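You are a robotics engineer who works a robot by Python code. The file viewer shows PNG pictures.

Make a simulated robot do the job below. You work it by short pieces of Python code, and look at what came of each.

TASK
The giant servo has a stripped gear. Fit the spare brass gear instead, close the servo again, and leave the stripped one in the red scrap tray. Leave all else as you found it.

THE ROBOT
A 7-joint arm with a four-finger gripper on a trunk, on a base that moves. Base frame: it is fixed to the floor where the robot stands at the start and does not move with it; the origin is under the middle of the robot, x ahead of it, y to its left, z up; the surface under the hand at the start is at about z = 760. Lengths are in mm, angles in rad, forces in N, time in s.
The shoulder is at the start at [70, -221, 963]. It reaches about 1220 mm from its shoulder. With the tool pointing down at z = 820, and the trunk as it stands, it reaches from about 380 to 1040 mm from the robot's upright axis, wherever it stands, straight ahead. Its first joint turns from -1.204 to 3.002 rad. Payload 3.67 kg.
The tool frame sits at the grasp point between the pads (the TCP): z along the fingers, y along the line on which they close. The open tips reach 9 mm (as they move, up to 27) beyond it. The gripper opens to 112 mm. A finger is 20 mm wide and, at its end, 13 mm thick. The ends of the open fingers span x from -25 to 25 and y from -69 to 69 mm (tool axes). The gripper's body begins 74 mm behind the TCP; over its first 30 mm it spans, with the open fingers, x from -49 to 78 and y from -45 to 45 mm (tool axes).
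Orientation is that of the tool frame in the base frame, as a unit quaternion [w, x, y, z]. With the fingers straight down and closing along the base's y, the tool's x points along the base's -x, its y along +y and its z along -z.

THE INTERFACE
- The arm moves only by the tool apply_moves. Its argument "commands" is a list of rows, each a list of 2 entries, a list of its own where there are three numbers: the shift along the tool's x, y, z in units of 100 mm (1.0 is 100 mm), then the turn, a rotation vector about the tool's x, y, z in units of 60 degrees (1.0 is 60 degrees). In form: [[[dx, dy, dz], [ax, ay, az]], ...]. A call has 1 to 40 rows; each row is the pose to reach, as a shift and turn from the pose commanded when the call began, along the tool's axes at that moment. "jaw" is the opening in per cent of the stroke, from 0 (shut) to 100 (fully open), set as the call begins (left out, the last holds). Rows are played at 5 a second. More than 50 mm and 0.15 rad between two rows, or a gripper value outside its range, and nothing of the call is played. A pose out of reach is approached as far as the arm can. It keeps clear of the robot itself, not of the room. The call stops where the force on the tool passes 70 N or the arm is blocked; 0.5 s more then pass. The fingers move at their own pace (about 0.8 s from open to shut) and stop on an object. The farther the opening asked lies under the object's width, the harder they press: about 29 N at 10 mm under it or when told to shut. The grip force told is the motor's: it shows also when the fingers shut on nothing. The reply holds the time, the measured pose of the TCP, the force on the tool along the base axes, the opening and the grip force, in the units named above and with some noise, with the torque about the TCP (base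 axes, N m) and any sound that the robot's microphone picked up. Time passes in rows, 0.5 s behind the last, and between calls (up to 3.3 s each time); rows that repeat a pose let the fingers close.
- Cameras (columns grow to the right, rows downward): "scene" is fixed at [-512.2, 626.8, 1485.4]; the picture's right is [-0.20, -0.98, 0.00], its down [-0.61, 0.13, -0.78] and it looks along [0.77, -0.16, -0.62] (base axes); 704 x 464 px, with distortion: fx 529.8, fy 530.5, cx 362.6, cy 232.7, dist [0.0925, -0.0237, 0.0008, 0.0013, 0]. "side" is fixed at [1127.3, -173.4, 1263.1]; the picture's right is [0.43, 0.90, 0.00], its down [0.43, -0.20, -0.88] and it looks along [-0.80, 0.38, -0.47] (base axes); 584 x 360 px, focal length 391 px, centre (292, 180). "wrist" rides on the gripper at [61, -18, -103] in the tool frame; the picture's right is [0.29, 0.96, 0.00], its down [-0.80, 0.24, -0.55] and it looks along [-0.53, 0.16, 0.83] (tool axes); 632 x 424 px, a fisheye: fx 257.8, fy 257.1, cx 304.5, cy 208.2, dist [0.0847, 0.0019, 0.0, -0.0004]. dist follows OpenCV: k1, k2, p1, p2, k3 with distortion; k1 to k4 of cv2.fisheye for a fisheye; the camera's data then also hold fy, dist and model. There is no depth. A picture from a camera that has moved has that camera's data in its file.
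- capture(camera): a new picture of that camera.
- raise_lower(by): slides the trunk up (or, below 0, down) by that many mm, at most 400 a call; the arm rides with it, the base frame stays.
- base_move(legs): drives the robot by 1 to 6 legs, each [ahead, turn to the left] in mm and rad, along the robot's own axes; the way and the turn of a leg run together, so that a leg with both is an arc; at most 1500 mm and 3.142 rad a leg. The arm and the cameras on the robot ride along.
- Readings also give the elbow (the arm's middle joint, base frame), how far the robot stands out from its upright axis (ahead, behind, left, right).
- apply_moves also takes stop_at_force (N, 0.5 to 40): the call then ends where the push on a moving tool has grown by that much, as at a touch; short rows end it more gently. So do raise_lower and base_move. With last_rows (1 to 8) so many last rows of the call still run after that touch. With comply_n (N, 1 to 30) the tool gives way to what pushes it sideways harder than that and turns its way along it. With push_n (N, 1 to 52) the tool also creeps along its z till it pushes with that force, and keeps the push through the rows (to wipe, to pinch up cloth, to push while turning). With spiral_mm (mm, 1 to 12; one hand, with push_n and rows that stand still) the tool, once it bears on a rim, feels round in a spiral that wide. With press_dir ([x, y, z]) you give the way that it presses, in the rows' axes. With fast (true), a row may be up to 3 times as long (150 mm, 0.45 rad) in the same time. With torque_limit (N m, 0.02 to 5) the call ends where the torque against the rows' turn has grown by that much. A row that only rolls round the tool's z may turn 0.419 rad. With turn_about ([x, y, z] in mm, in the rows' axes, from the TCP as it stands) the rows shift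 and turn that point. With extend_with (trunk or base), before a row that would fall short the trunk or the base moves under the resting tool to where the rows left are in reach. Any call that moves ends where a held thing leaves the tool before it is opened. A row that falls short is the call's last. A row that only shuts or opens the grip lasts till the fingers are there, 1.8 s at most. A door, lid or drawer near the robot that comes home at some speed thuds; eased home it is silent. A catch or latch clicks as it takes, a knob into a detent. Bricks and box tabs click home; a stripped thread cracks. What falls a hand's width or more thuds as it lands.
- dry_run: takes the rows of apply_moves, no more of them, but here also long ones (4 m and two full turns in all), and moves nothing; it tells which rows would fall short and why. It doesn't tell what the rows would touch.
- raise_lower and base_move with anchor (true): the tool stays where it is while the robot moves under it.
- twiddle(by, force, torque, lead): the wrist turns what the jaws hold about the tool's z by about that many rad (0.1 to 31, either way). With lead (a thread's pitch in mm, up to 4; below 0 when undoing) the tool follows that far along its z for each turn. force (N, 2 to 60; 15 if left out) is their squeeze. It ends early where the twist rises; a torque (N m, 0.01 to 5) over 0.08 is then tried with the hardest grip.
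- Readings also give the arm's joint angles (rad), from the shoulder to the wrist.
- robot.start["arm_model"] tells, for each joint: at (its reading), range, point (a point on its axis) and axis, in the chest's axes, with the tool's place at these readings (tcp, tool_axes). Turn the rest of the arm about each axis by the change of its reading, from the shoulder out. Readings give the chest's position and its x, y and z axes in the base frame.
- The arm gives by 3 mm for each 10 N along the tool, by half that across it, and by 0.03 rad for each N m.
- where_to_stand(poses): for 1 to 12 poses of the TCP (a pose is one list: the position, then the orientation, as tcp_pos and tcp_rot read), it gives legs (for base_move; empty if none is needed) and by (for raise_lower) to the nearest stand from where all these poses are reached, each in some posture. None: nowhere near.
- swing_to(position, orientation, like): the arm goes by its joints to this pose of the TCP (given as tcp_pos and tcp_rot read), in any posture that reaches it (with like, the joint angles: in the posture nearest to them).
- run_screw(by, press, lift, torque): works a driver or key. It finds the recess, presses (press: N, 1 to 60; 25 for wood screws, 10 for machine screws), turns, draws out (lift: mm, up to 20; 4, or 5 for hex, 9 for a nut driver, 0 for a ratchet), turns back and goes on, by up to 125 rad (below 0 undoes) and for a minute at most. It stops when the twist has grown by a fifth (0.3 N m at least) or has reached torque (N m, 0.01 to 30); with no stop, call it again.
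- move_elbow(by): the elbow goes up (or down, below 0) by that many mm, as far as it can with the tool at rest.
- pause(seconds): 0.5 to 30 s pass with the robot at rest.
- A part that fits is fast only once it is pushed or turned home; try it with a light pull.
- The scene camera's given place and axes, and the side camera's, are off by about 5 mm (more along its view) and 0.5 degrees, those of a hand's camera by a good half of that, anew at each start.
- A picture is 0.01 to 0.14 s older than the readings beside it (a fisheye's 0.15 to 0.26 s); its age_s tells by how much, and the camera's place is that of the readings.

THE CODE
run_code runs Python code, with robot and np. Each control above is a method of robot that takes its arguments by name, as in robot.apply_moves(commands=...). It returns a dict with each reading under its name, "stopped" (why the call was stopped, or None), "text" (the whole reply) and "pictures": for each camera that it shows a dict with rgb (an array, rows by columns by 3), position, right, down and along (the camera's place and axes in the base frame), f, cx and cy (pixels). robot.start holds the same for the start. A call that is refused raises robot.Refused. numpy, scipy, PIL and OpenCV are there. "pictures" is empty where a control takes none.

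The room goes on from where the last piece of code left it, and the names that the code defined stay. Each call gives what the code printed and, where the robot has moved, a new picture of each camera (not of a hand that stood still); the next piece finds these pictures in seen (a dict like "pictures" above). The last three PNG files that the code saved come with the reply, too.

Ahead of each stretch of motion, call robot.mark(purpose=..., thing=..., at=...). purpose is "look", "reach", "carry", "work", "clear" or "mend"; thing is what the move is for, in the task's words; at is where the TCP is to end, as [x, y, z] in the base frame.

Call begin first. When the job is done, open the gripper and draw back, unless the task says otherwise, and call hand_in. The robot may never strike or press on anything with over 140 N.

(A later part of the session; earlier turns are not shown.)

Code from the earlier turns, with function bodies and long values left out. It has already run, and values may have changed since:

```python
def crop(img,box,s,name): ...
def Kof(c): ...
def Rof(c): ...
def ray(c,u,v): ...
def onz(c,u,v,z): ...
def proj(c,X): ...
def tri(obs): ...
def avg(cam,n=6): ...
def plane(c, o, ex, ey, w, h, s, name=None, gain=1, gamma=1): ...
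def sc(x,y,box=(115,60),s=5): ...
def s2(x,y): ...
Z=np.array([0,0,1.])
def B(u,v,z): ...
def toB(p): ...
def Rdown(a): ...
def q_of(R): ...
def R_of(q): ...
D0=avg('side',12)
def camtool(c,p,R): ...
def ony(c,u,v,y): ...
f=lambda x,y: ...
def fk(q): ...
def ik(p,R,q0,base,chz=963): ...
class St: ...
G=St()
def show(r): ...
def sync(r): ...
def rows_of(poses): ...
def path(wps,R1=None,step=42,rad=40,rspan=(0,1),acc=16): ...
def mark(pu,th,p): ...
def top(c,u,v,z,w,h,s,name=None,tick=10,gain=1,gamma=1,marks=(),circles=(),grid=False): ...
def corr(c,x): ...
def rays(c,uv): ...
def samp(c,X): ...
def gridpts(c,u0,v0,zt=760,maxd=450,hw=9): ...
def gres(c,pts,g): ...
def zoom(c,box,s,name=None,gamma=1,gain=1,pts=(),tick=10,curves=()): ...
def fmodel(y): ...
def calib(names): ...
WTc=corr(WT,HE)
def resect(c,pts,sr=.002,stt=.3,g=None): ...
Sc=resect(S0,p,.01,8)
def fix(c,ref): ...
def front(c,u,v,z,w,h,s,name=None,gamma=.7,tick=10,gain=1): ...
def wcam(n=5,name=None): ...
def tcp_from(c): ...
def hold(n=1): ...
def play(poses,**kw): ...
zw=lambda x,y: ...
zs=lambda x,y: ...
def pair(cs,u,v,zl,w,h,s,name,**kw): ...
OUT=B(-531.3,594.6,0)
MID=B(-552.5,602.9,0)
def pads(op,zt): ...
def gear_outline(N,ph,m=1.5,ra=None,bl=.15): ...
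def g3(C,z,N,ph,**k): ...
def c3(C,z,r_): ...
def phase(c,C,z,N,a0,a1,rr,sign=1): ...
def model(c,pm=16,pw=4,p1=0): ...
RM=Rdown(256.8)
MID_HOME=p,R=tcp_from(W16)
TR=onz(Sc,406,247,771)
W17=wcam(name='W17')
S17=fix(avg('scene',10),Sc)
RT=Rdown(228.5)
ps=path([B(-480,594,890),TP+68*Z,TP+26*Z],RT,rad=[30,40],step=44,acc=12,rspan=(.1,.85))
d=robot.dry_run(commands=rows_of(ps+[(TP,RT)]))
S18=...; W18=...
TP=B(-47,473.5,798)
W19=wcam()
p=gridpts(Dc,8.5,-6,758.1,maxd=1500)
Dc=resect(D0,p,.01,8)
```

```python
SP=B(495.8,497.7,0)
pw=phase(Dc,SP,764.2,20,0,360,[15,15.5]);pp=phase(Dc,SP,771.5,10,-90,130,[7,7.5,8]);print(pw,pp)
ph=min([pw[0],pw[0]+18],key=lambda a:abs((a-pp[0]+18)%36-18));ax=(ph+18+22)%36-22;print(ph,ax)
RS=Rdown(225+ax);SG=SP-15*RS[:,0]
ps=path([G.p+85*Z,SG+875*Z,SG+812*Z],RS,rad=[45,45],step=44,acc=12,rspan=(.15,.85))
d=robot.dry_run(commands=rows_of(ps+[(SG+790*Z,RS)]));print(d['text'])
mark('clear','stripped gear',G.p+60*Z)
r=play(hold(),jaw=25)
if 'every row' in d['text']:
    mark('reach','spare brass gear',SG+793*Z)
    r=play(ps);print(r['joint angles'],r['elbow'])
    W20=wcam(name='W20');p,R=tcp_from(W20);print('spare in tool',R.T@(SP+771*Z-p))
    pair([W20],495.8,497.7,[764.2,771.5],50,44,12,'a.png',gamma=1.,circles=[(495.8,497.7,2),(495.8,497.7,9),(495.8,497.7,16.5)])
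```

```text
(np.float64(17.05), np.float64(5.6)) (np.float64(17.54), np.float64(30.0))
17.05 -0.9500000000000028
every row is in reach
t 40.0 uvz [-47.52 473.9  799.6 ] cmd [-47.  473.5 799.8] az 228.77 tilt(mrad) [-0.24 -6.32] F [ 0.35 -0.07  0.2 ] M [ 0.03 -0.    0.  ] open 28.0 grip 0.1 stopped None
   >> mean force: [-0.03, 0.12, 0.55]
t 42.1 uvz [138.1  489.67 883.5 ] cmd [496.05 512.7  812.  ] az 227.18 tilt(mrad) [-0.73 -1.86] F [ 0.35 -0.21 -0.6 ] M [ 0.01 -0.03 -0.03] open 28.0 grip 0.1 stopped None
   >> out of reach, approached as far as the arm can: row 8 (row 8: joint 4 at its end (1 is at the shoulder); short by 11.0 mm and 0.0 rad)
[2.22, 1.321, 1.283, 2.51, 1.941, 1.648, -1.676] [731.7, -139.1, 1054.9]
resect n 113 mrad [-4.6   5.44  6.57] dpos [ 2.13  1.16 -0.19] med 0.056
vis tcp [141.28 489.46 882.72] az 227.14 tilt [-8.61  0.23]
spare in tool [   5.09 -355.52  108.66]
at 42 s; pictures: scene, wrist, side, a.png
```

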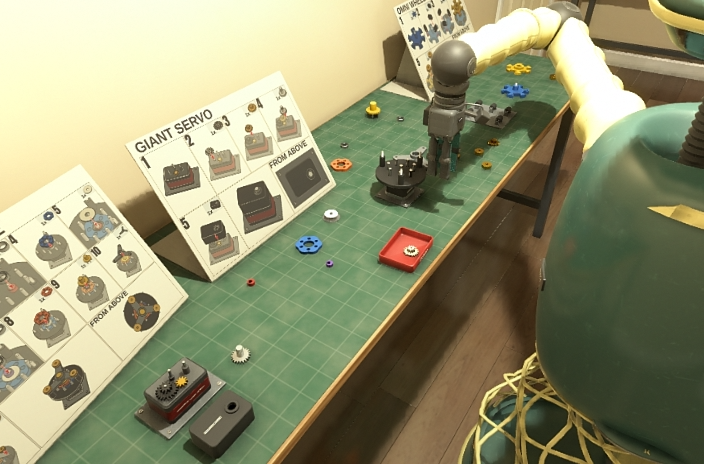

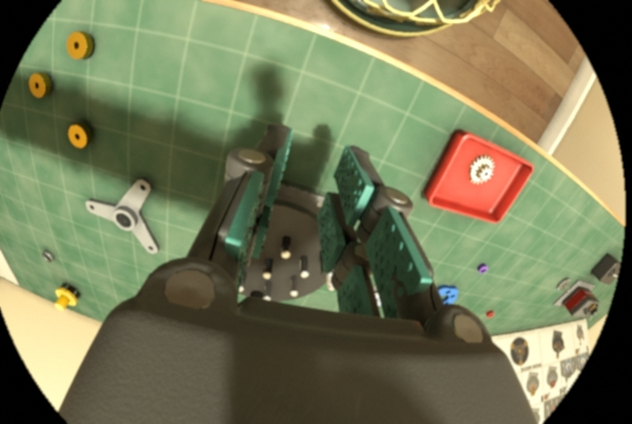

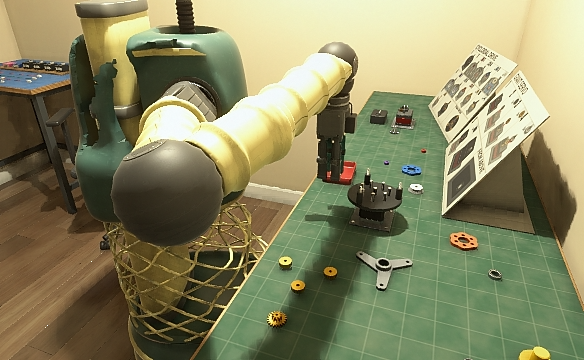

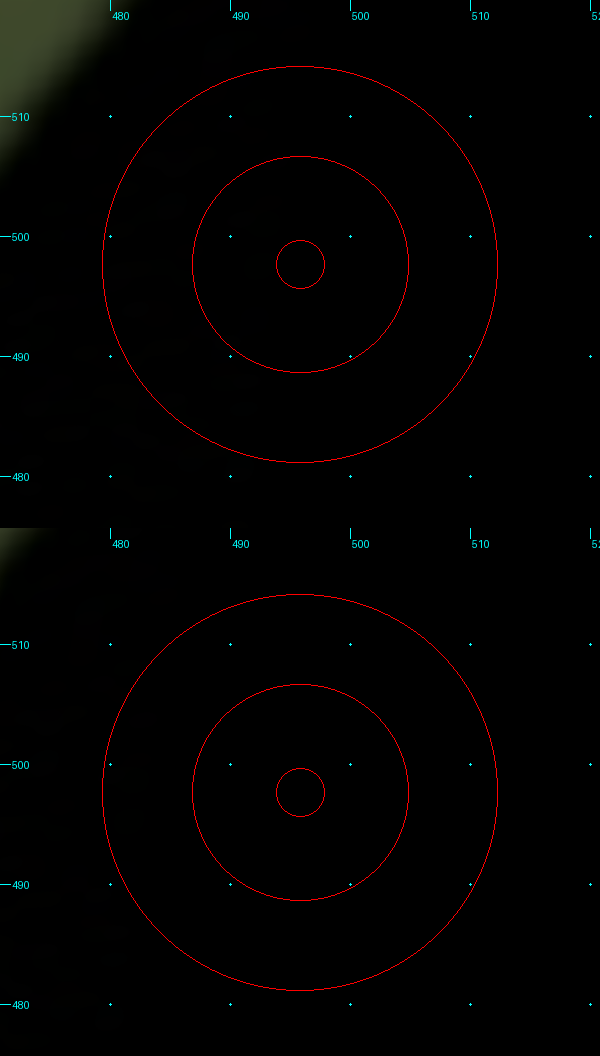

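```python
print(toB(ps[7][0]));G.R=ps[7][1];G.p=np.array(r['tcp_pos'])
for a,b in [((250,607),(543,615)),((402,612),(305,637)),((324,680),(349,530))]:
    X,e=tri([(Sc,320+a[0]/4-.5,a[1]/4-.5),(Dc,310+b[0]/6-.5,80+b[1]/6-.5)]);print('post',toB(X),e)
BASE=(1.1,-.3,1.111)
def chk(ps):
    q=np.array(G.last['joint angles']);L=[]
    for p,R in ps: q,e,el=ik(p,R,q,BASE,964);L.append(np.r_[q,e])
    L=np.array(L);print('min',L.min(0),'max',L.max(0));return L
ps=path([B(245,532,895),SG+880*Z,SG+820*Z],RS,rad=[60,45],step=44,acc=12,rspan=(0,.85))
print(chk(ps)[:,3]);print(robot.dry_run(commands=rows_of(ps))['text'])
```

```text
[150.64 487.77 881.23]
post [138.36 645.56 861.7 ] [0.1, 0.1]
post [182.46 567.17 860.98] [0.4, 0.4]
post [ 91.03 567.24 861.33] [0.2, 0.2]
min [ 1.99  1.33  1.28  2.25  1.61  1.65 -2.57  0.  ] max [ 2.27  2.05  1.59  2.51  1.94  2.01 -1.68  0.02]
[2.51 2.5  2.48 2.45 2.42 2.4  2.38 2.36 2.32 2.28 2.25 2.26 2.26 2.27]
every row is in reach
at 42 s; pictures: scene, wrist, side
```

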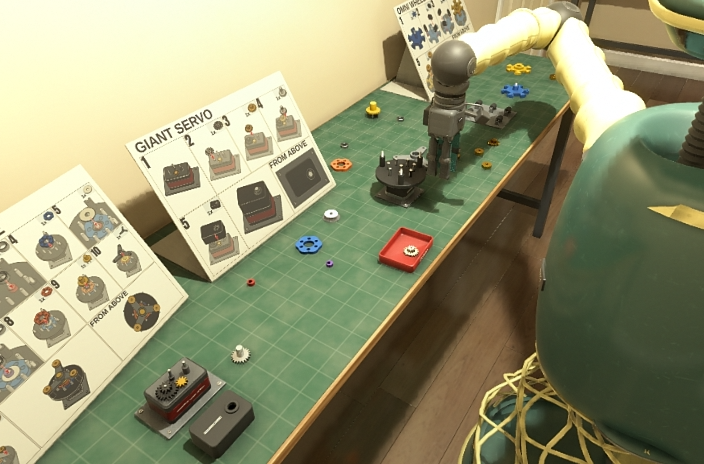

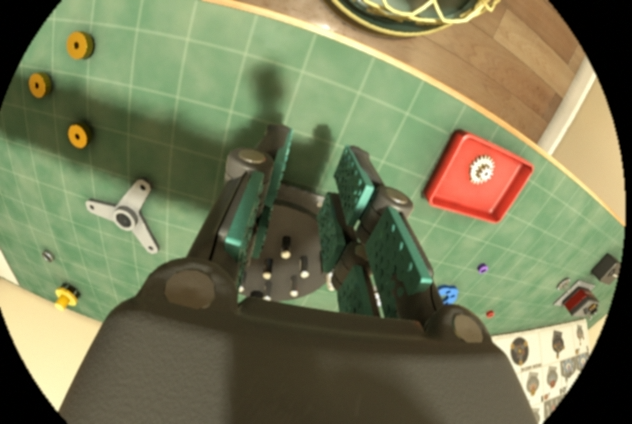

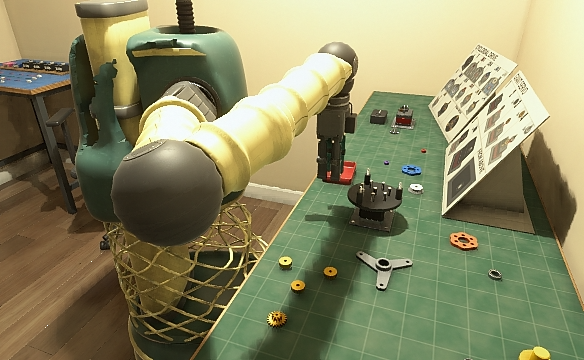

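```python
ps=path([B(220,528,908),SG+885*Z,SG+818*Z],RS,rad=[60,45],step=38,acc=10,rspan=(0,.85))
mark('reach','spare brass gear',SG+793*Z)
r=play(ps);print(r['joint angles'],r['elbow'])
W20=wcam(name='W20');p,R=tcp_from(W20);print('spare in tool',R.T@(SP+771*Z-p))
pair([W20],495.8,497.7,[764.2,771.5],50,44,12,'a.png',gamma=1.,circles=[(495.8,497.7,2),(495.8,497.7,9),(495.8,497.7,16.5)])
```

```text
t 46.2 uvz [496.53 515.48 816.3 ] cmd [496.05 512.7  818.  ] az 224.41 tilt(mrad) [ 0.29 -4.46] F [ 0.49  0.07 -0.6 ] M [0.   0.   0.02] open 28.0 grip 0.2 stopped None
[1.74, 2.049, 1.641, 2.26, 1.653, 1.792, -2.59] [568.0, -432.6, 928.9]
resect n 119 mrad [-4.04  1.67  1.62] dpos [ 1.3   2.55 -1.14] med 0.042
vis tcp [498.6  516.52 816.09] az 224.41 tilt [-2.04 -0.25]
spare in tool [18.83  2.51 45.1 ]
at 46 s; pictures: scene, wrist, side, a.png
```

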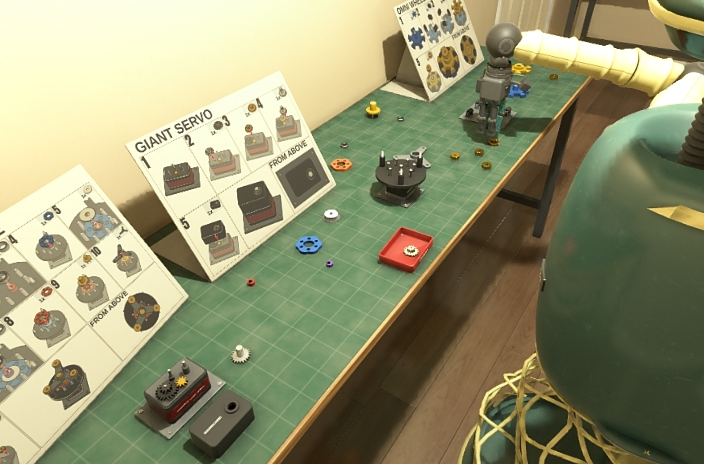

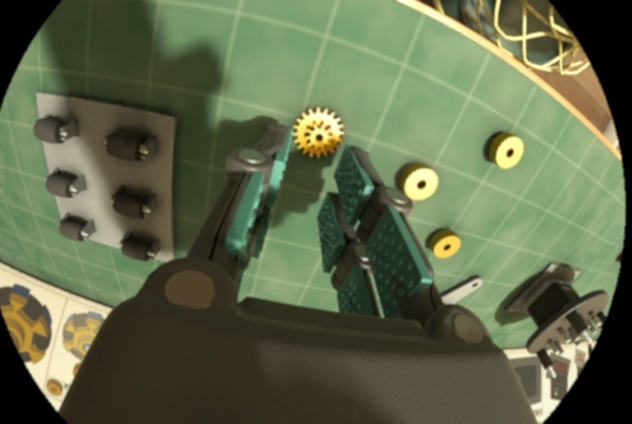

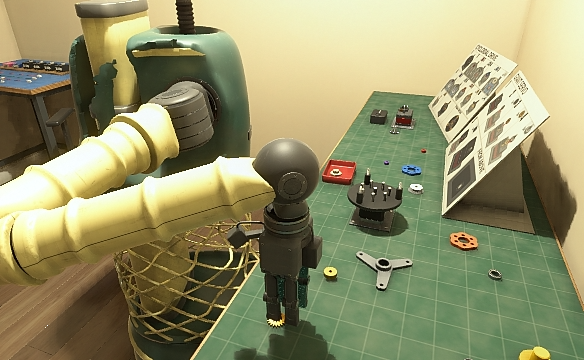

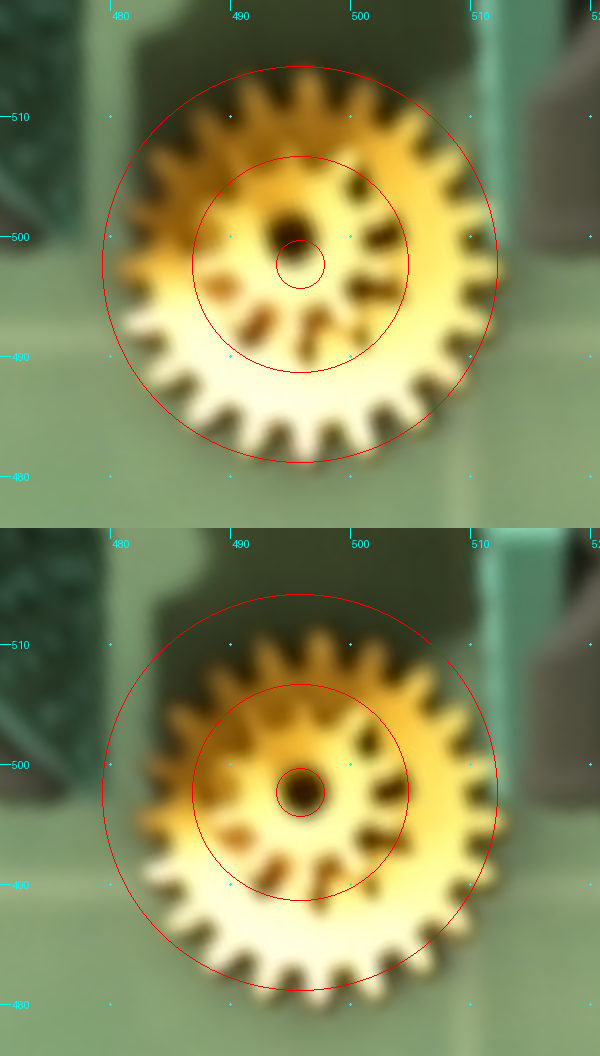

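```python
SP=B(496.3,497.5,0);print(phase(W20,SP,764.2,20,0,360,[14.5,15,15.5]),phase(W20,SP,771.5,10,-180,70,[6.5,7,7.5]))
def resync(p,R=None): G.p=p.copy()
G.p=p.copy();G.R=Rdown(224.4)
RS=Rdown(224.6);SG=SP-14.7*RS[:,0]
r=play(path([SG+803*Z,SG+793.6*Z],RS,rad=6,step=5,acc=3)+[(SG+793.6*Z,RS)],stop_at_force=4)
W21=wcam(name='W21');p,R=tcp_from(W21);print('spare in tool',R.T@(SP+771.5*Z-p))
zoom(W21,(230,70,400,220),7,'a.png',gamma=.9,curves=[proj(W21,c3(SP,771.5,2.2))])
```

```text
(np.float64(17.74), np.float64(21.7)) (np.float64(17.49), np.float64(23.8))
t 48.0 uvz [495.96 510.25 794.5 ] cmd [496.4 512.2 793.6] az 224.41 tilt(mrad) [-1.55 -3.69] F [-0.14 -0.    0.5 ] M [ 0.01 -0.01 -0.02] open 28.0 grip 0.0 stopped None
resect n 103 mrad [-1.31  0.2   0.77] dpos [-0.53  2.01 -0.54] med 0.041
vis tcp [496.35 512.41 795.22] az 224.41 tilt [-2.66  0.11]
spare in tool [14.91 -0.17 23.72]
at 48 s; pictures: scene, wrist, side, a.png
```

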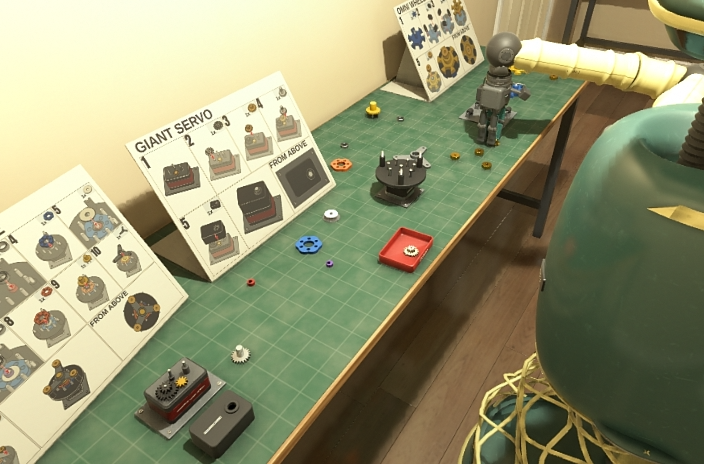

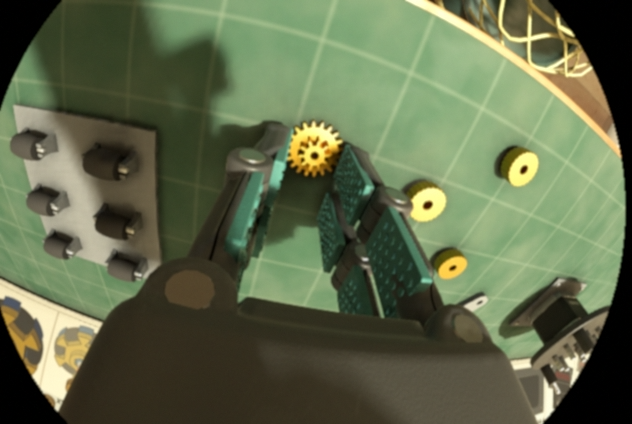

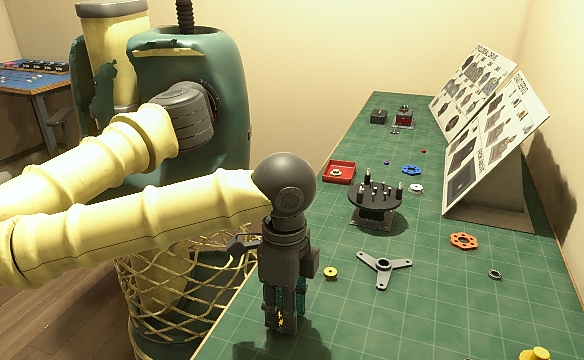

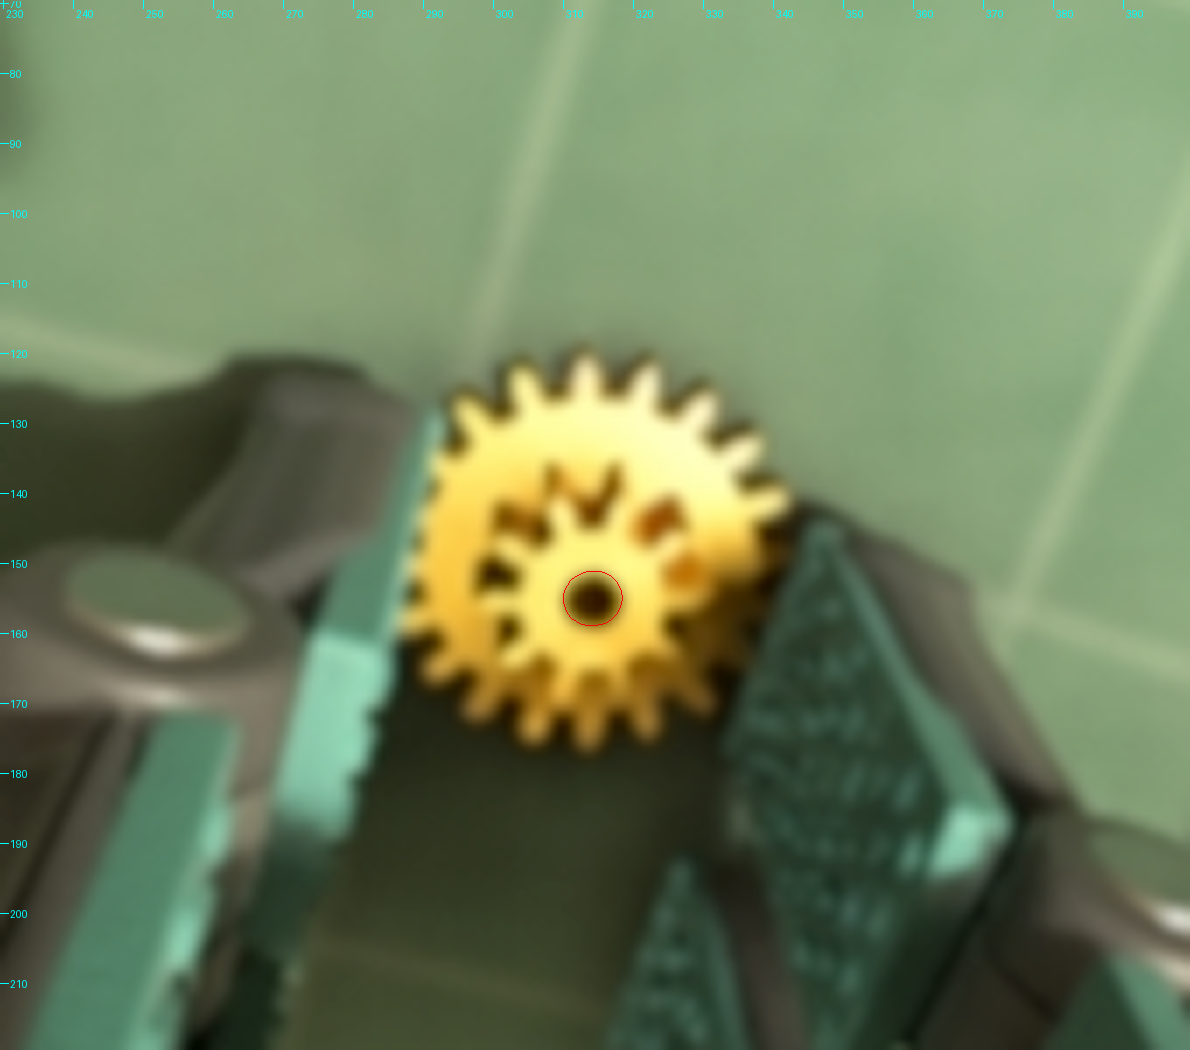

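```python
r=play([(G.p-1.6*Z,G.R)])
r=play(hold(),jaw=6)
W22=wcam(8,name='W22');SP_GRIP=p,R=tcp_from(W22);print('spare in tool',R.T@(SP+771.5*Z-p))
zoom(W22,(230,70,400,220),7,'a.png',gamma=.9,curves=[proj(W22,c3(SP,771.5,2.2))])
def blob(c,u,v,rad=4.5,sign=-1):
    g=c['rgb'].astype(float).mean(2)*sign
    for _ in range(6):
        yy,xx=np.mgrid[int(v)-9:int(v)+10,int(u)-9:int(u)+10];m=np.hypot(xx-u,yy-v)<rad;a=g[yy,xx]
        th=(a[m].max()+np.percentile(a[m],15))/2;w=np.clip(a-th,0,None)*m;u,v=(w*xx).sum()/w.sum(),(w*yy).sum()/w.sum()
    return np.array([u,v])
print('hole px spare',blob(W22,314,156),'stripped in hand',blob(W19,314,156),blob(W18,314,156))
```

```text
t 48.5 uvz [495.26 510.67 794.7 ] cmd [496.4 512.2 792. ] az 224.41 tilt(mrad) [-1.55 -3.69] F [-0.28 -1.27  1.2 ] M [-0.    0.01  0.02] open 28.0 grip 0.0 stopped None
t 49.3 uvz [495.12 511.1  793.2 ] cmd [496.4 512.2 792. ] az 224.41 tilt(mrad) [-1.55 -3.69] F [ 0.71  1.13 -0.3 ] M [0.01 0.01 0.  ] open 17.2 grip 28.5 stopped None
   >> mean force: [0.37, 0.11, -0.41]
resect n 105 mrad [-1.72  1.09  0.01] dpos [ 0.38  2.18 -0.89] med 0.043
vis tcp [496.14 513.17 793.56] az 224.41 tilt [-3.26 -0.24]
spare in tool [15.66 -0.39 22.06]
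hole px spare [315.21 155.54] stripped in hand [313.34 156.18] [313.11 156.15]
at 49 s; pictures: scene, wrist, side, a.png
```

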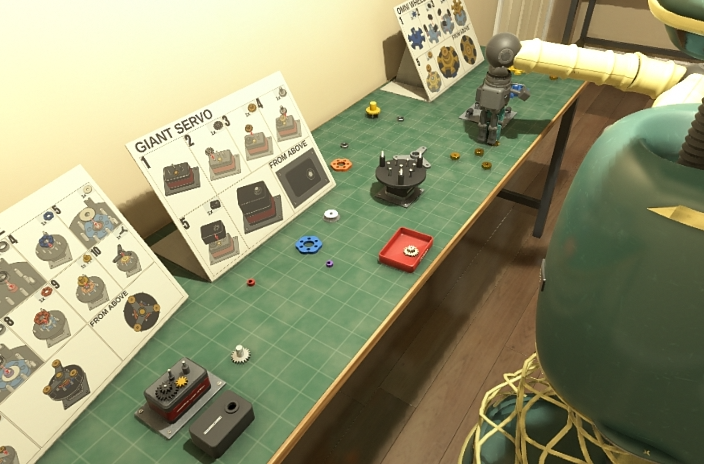

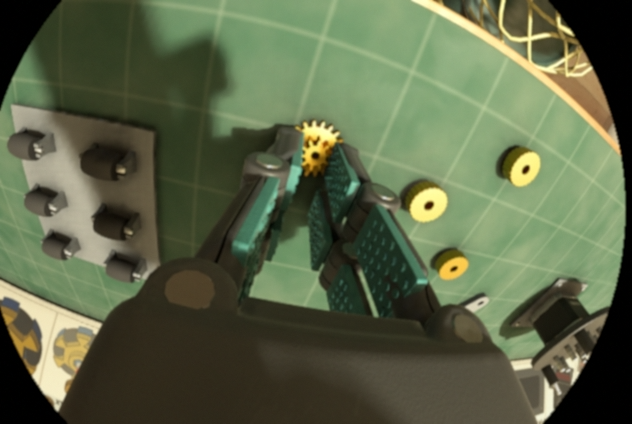

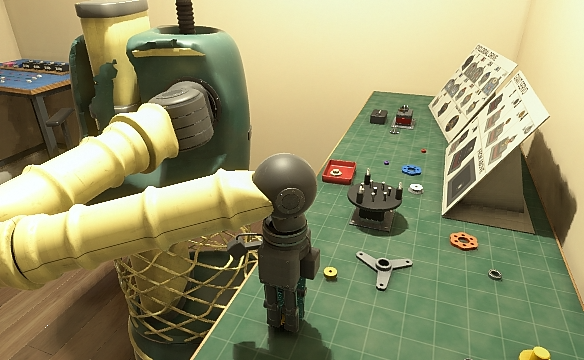

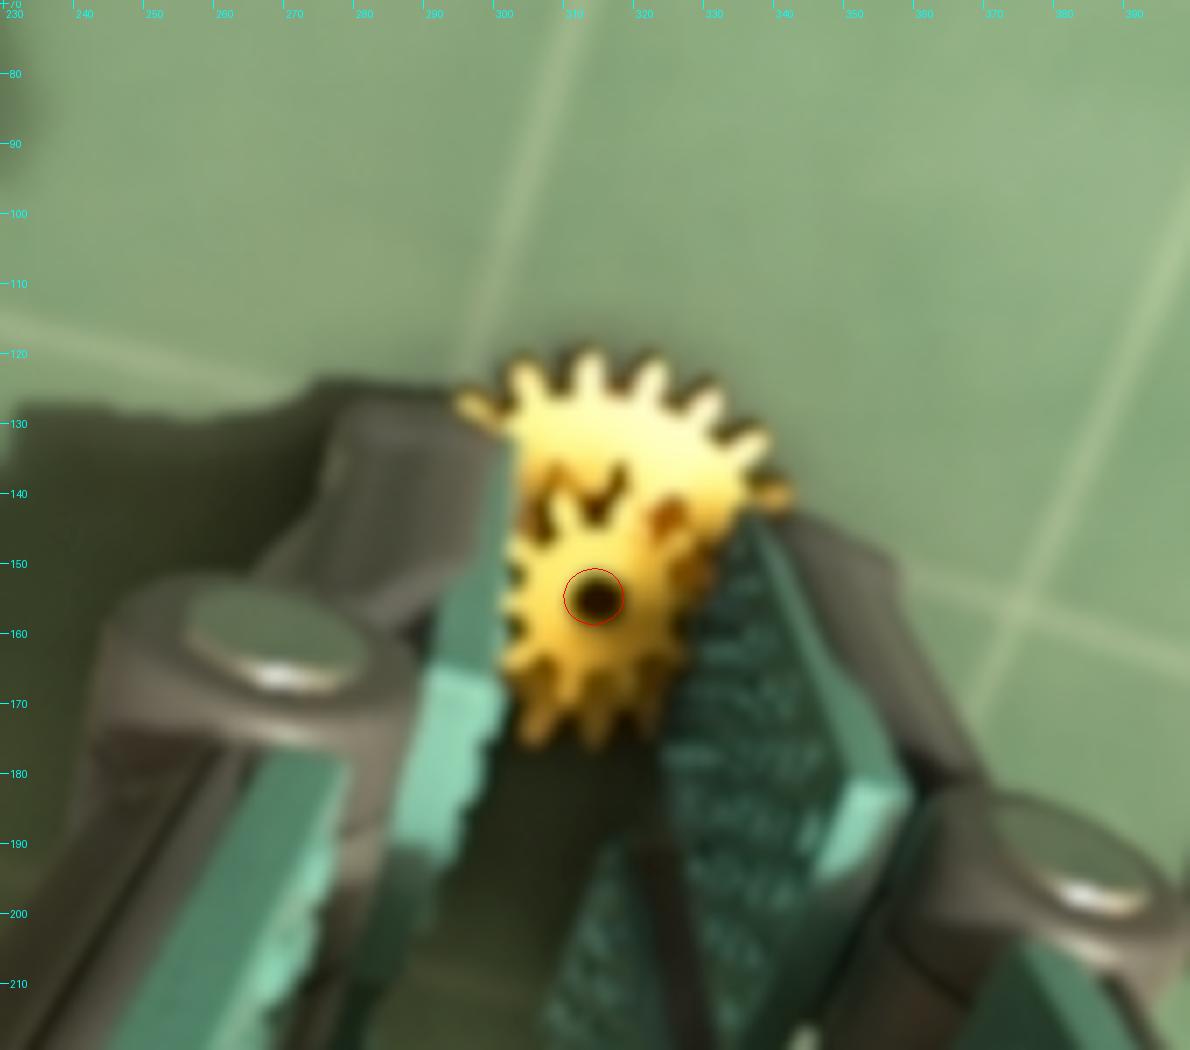

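```python
print('old hole in tool',onz(WTc,313.2,156.2,24.5),'->',toB(MID_HOME[0]+MID_HOME[1]@onz(WTc,313.2,156.2,24.5)))
H=onz(WTc,*blob(W22,314,156),22.06);print('spare hole in tool',H)
b=blob(S18,168.5,369.7,2.2,1);print(b,[toB(onz(S18,*b,z)) for z in (827,828,829)])
MT=MID-(RM@H)*[1,1,0]
ps=path([G.p+100*Z,B(170,565,928),MT+905*Z,MT+872*Z],RM,rad=[55,150,28],step=42,acc=12,rspan=(.25,.92))
print(len(ps),chk(ps)[:,3]);d=robot.dry_run(commands=rows_of(ps));print(d['text'])
mark('carry','spare brass gear',MT+848*Z)
if 'every row' in d['text']:
    r=play(ps+ps[-1:]);print(r['joint angles'],r['elbow'])
    W23=wcam(8,name='W23');p,R=tcp_from(W23);b=blob(W23,314,156);H=onz(WTc,*b,22.06);print(b,H,'bore bottom',toB(p+R@(H+[0,0,13.4])))
    zoom(W23,(230,70,400,220),7,'a.png',gamma=.9,curves=[proj(W23,c3(OUT,830.3,2)),proj(W23,c3(OUT,819.8,5))])
    zoom(avg('scene'),(130,320,230,425),10,'b.png',gamma=.7)
```

```text
old hole in tool [13.83 -0.34 24.5 ] -> [-552.8   603.56  825.95]
spare hole in tool [15.39  0.17 22.06]
[168.49 369.43] [array([-551.71,  604.44,  827.  ]), array([-552.11,  603.64,  828.  ]), array([-552.51,  602.85,  829.  ])]
min [ 1.72 -0.16  1.6   1.06  1.62  1.67 -2.6   0.  ] max [ 1.78  2.07  1.81  2.35  1.91  1.93 -1.69  0.01]
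32 [2.27 2.27 2.26 2.25 2.28 2.31 2.33 2.34 2.35 2.35 2.35 2.33 2.31 2.29
 2.26 2.22 2.18 2.13 2.07 2.01 1.94 1.87 1.79 1.7  1.61 1.51 1.4  1.28
 1.15 1.06 1.06 1.07]
every row is in reach
t 56.9 uvz [-562.22  618.36  871.6 ] cmd [-560.47  616.07  872.  ] az 256.68 tilt(mrad) [ 1.76 -2.22] F [ 0.85 -0.28 -0.6 ] M [ 0.01 -0.   -0.06] open 17.2 grip 28.4 stopped None
[1.733, -0.161, 1.602, 1.059, 1.71, 1.655, -2.14] [344.9, 461.6, 1047.3]
resect n 114 mrad [-2.85  1.   -1.21] dpos [-1.41 -0.38 -0.07] med 0.042
vis tcp [-562.8   616.82  870.87] az 256.61 tilt [-1.48 -0.89]
[315.31 155.32] [15.52  0.18 22.06] bore bottom [-554.87  603.47  835.41]
at 57 s; pictures: scene, wrist, side, a.png, b.png
```

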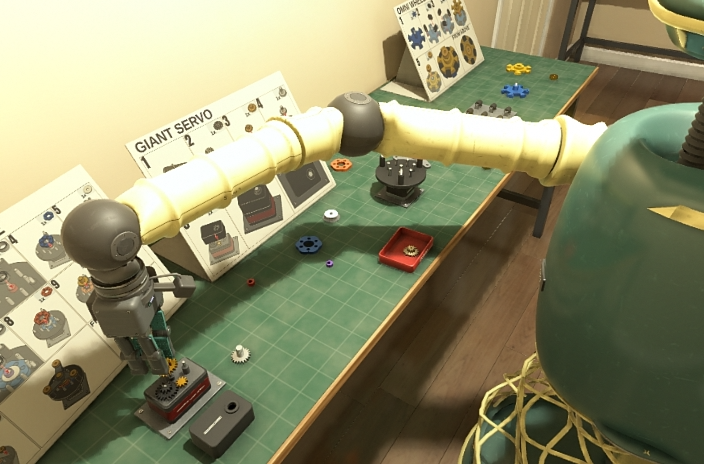

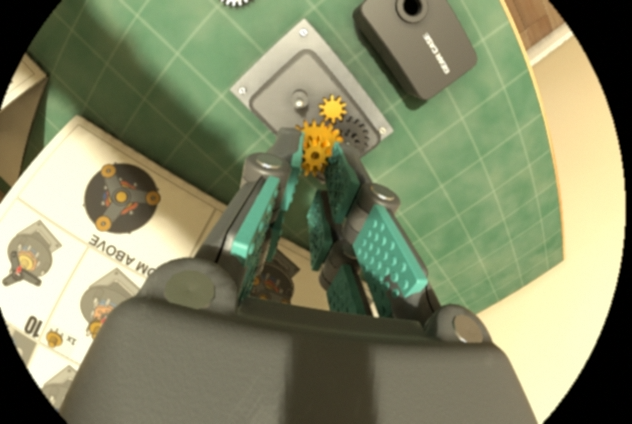

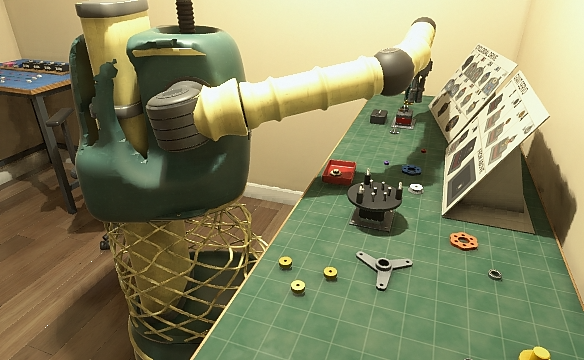

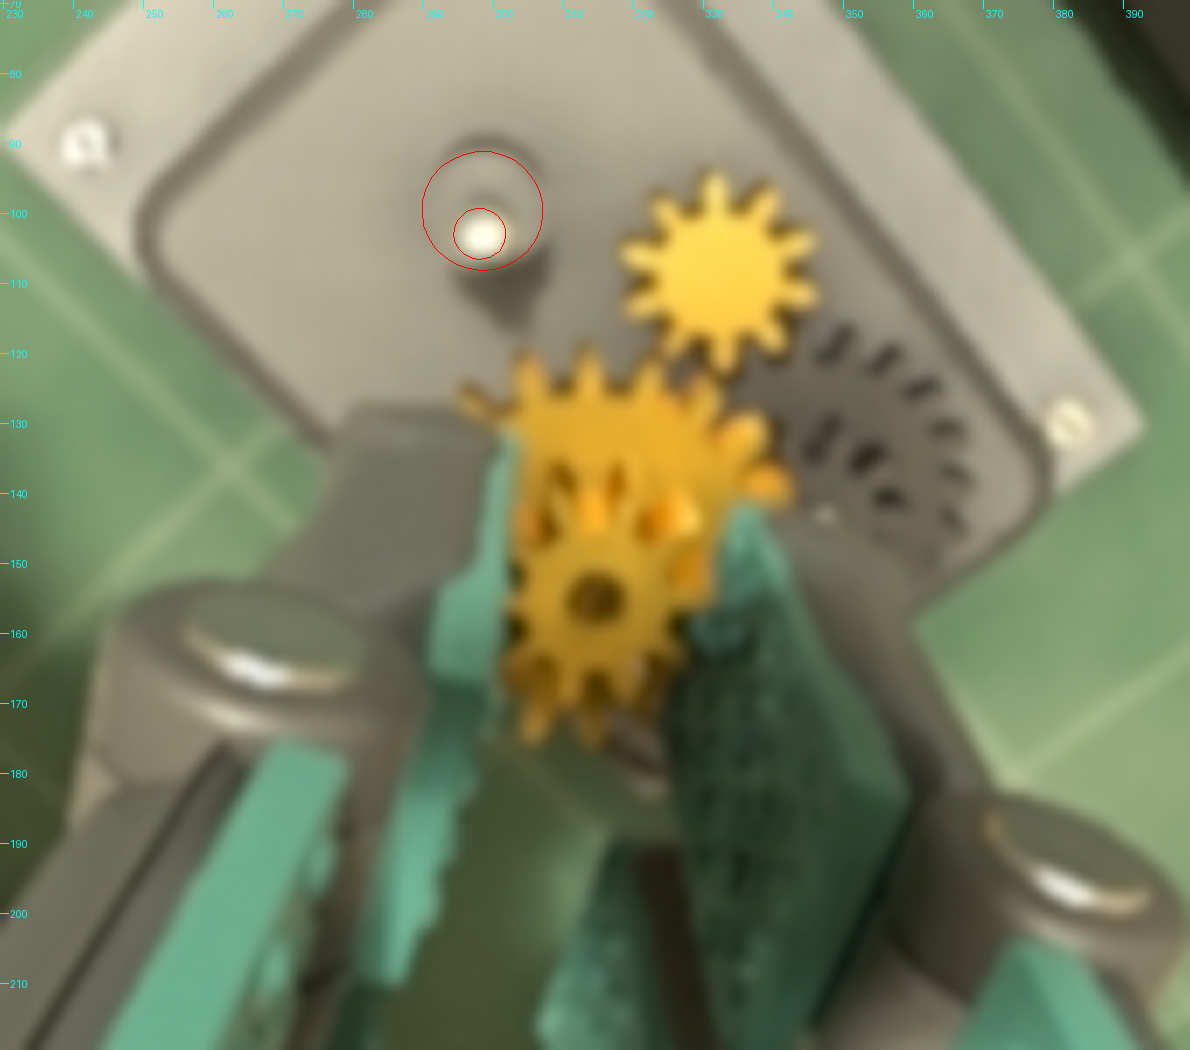

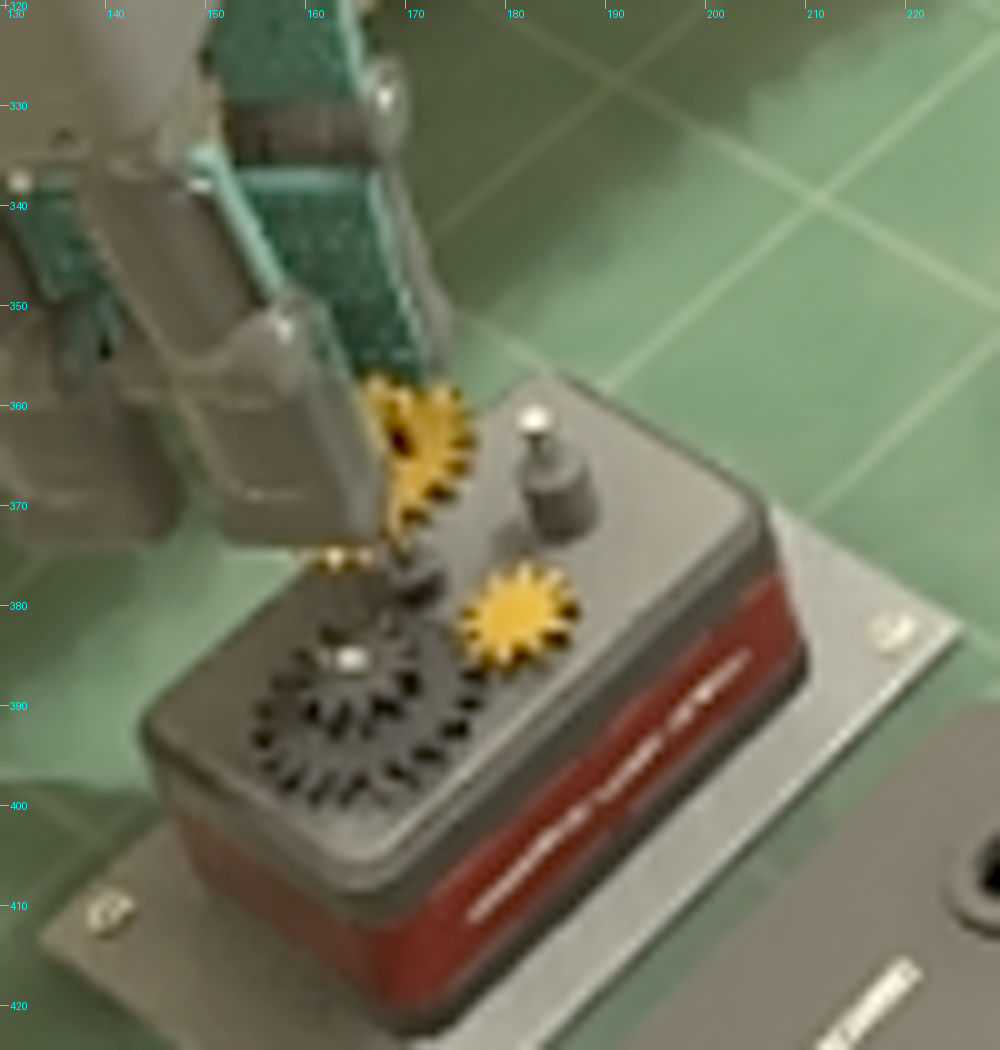

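```python
MID=B(-552.55,603.3,0)
def bore(c):
    p,R=tcp_from(c);b=blob(c,315,155.5);H=onz(WTc,*b,22.06);X=p+R@(H+[0,0,13.4]);print(b,'bore bottom',toB(X),'err',toB(X-MID)[:2]);return X
X=bore(W23);dl=MID+830.5*Z-X
ps=path([G.p+dl],step=3,acc=3)
r=play(ps+ps[-1:],stop_at_force=3)
W24=wcam(8);X=bore(W24)
```

```text
vis tcp [-562.8   616.82  870.87] az 256.61 tilt [-1.48 -0.89]
[315.31 155.32] bore bottom [-554.87  603.47  835.41] err [-2.32  0.17]
t 57.8 uvz [-558.54  618.65  866.6 ] cmd [-558.14  615.9   867.09] az 256.68 tilt(mrad) [ 1.76 -2.22] F [ 0.21  0.35 -0.2 ] M [ 0.02  0.01 -0.06] open 17.2 grip 28.5 stopped None
resect n 102 mrad [-1.93  1.4   1.14] dpos [-2.13 -1.36  0.28] med 0.049
vis tcp [-560.09  617.56  867.11] az 256.58 tilt [-2.02 -1.6 ]
[314.55 155.29] bore bottom [-551.92  604.47  831.66] err [0.63 1.17]
at 58 s; pictures: scene, wrist, side
```

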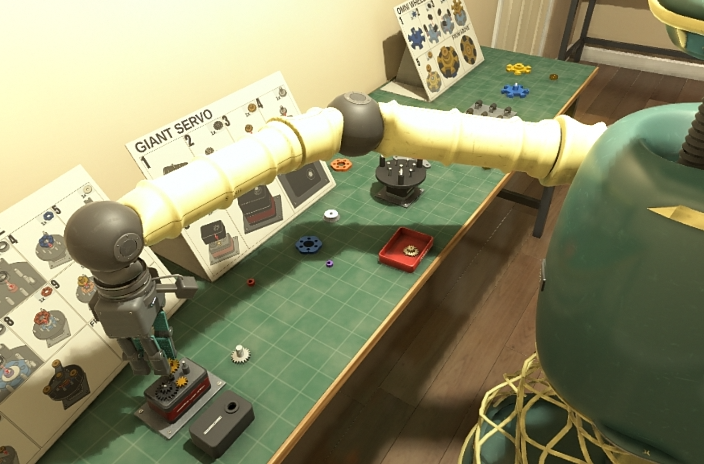

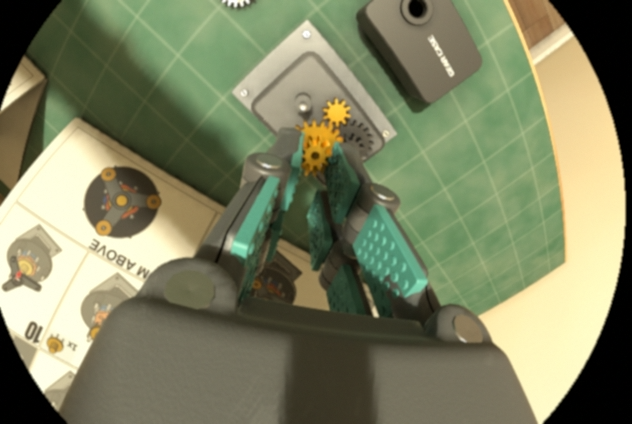

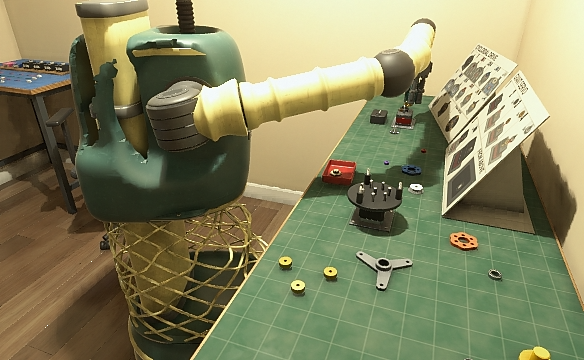

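```python
H=np.array([15.45,.1,22.06])
def bore(c):
    p,R=tcp_from(c);X=p+R@(H+[0,0,13.4]);print('bore bottom',toB(X),'err',toB(X-MID)[:2]);return X
X=bore(W24);dl=(MID-X)*[1,1,0]
r=play([(G.p+dl-dz*Z,G.R) for dz in (.5,1.5,3,4.5,6,7.5,9,9)],stop_at_force=4)
W25=wcam(8);X=bore(W25)
zoom(W25,(230,70,400,220),7,'a.png',gamma=.9,curves=[proj(W25,c3(OUT,830.3,2)),proj(W25,c3(OUT,819.8,5))])
```

```text
vis tcp [-560.09  617.56  867.11] az 256.58 tilt [-2.02 -1.6 ]
bore bottom [-552.16  604.29  831.66] err [0.39 0.99]
t 59.3 uvz [-560.1   615.25  864.1 ] cmd [-558.53  614.91  864.09] az 256.68 tilt(mrad) [ 1.76 -2.22] F [-0.85 -0.99  0.5 ] M [-0.01 -0.01  0.02] open 17.2 grip 28.0 stopped stopped in row 5: the force on the tool changed by as much as was asked; the commanded pose now lies on the row's line, as far along as the tool got
resect n 117 mrad [-2.33  0.64  1.3 ] dpos [-1.26 -0.11 -1.6 ] med 0.04
vis tcp [-559.98  615.13  864.65] az 256.6 tilt [-1.67 -0.77]
bore bottom [-552.03  601.9   829.18] err [ 0.52 -1.4 ]
at 59 s; pictures: scene, wrist, side, a.png
```

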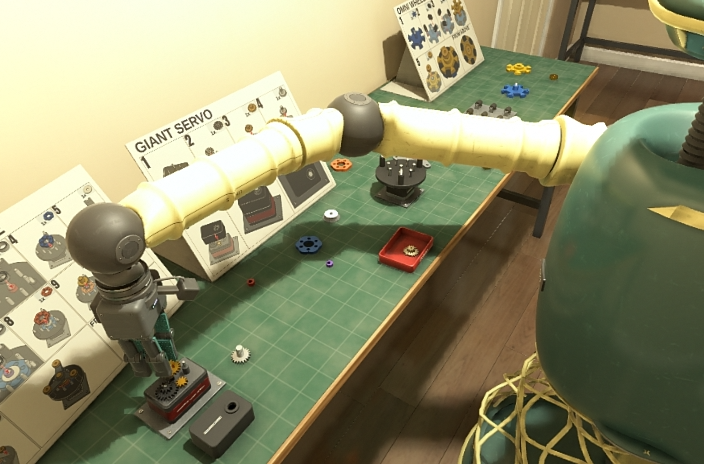

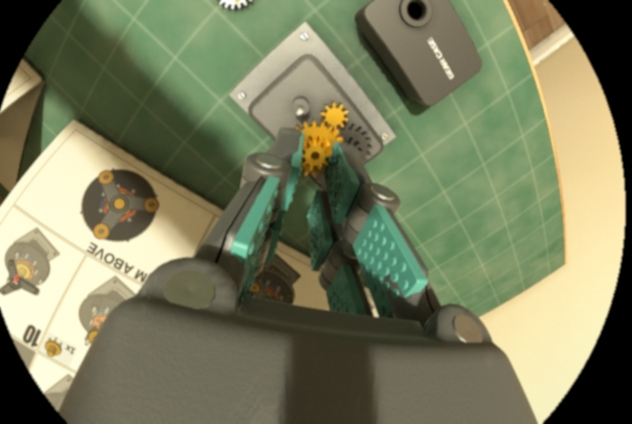

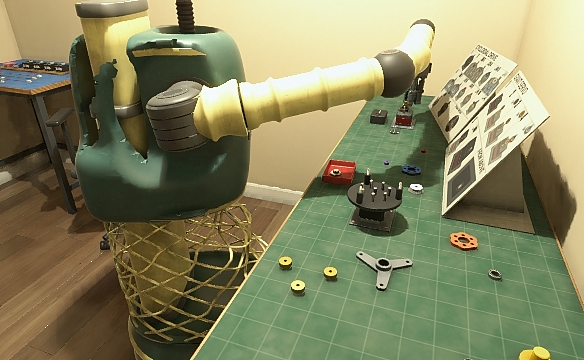

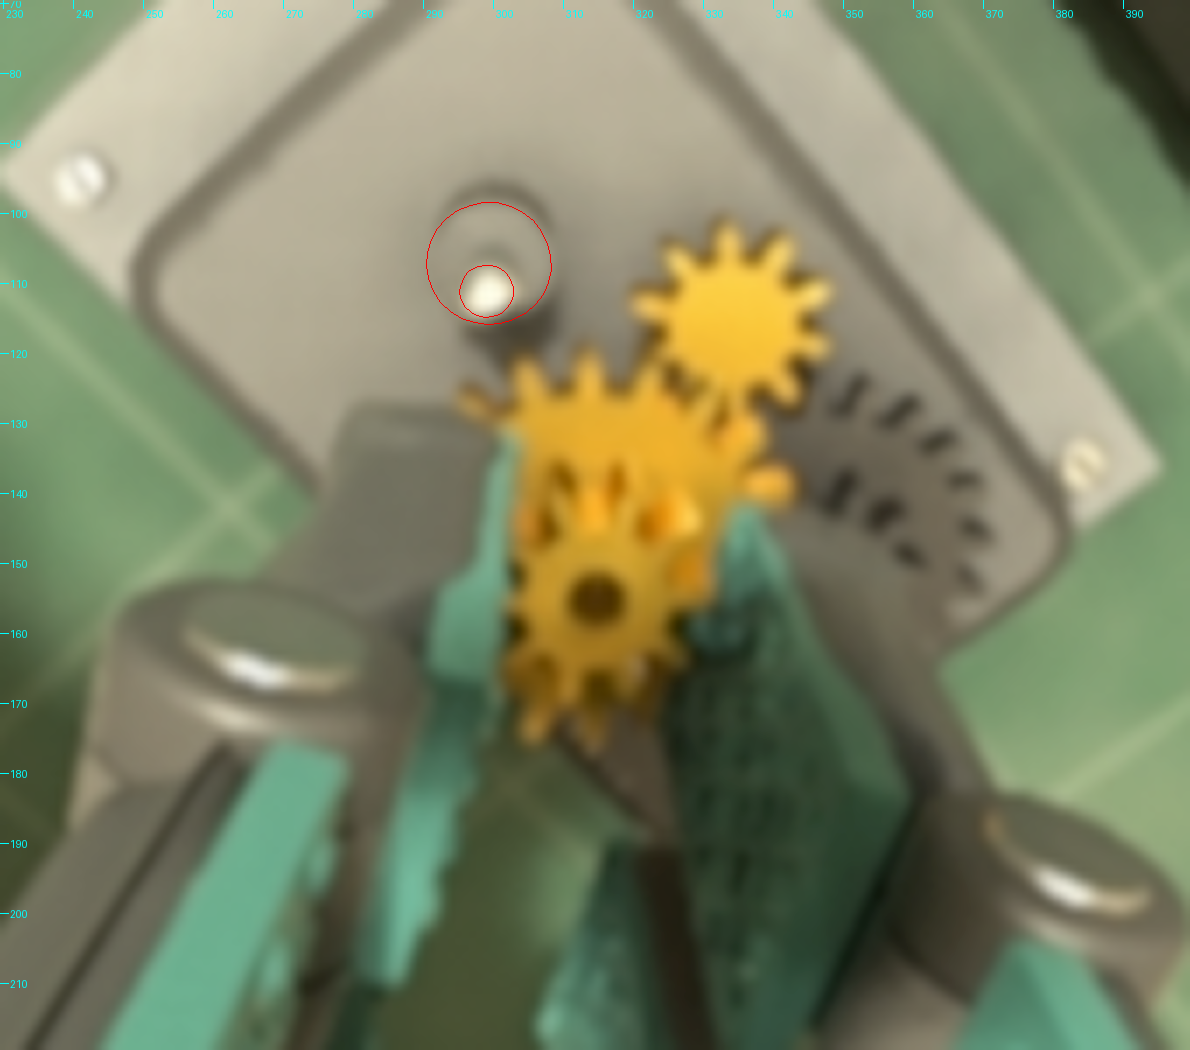

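```python
c0=B(-558.9,616.0,G.p[2])
r=play([(c0-dz*Z,G.R) for dz in (-.4,0,1,2,3.5,5,6.5)],stop_at_force=5)
W26=wcam(8);X=bore(W26)
zoom(W26,(230,70,400,220),7,'a.png',gamma=.9,curves=[proj(W26,c3(OUT,830.3,2)),proj(W26,c3(OUT,819.8,5))])
```

```text
t 61.1 uvz [-560.88  617.45  859.6 ] cmd [-558.9   616.    857.59] az 256.68 tilt(mrad) [ 1.76 -2.22] F [-1.63 -1.06 -0.8 ] M [-0.01  0.06  0.01] open 17.2 grip 28.6 stopped None
resect n 106 mrad [-3.29  2.37  1.88] dpos [-1.5  -0.39 -0.34] med 0.039
vis tcp [-560.68  616.5   859.91] az 256.56 tilt [-3.65 -2.95]
bore bottom [-552.81  603.18  824.46] err [-0.26 -0.12]
at 61 s; pictures: scene, wrist, side, a.png
```

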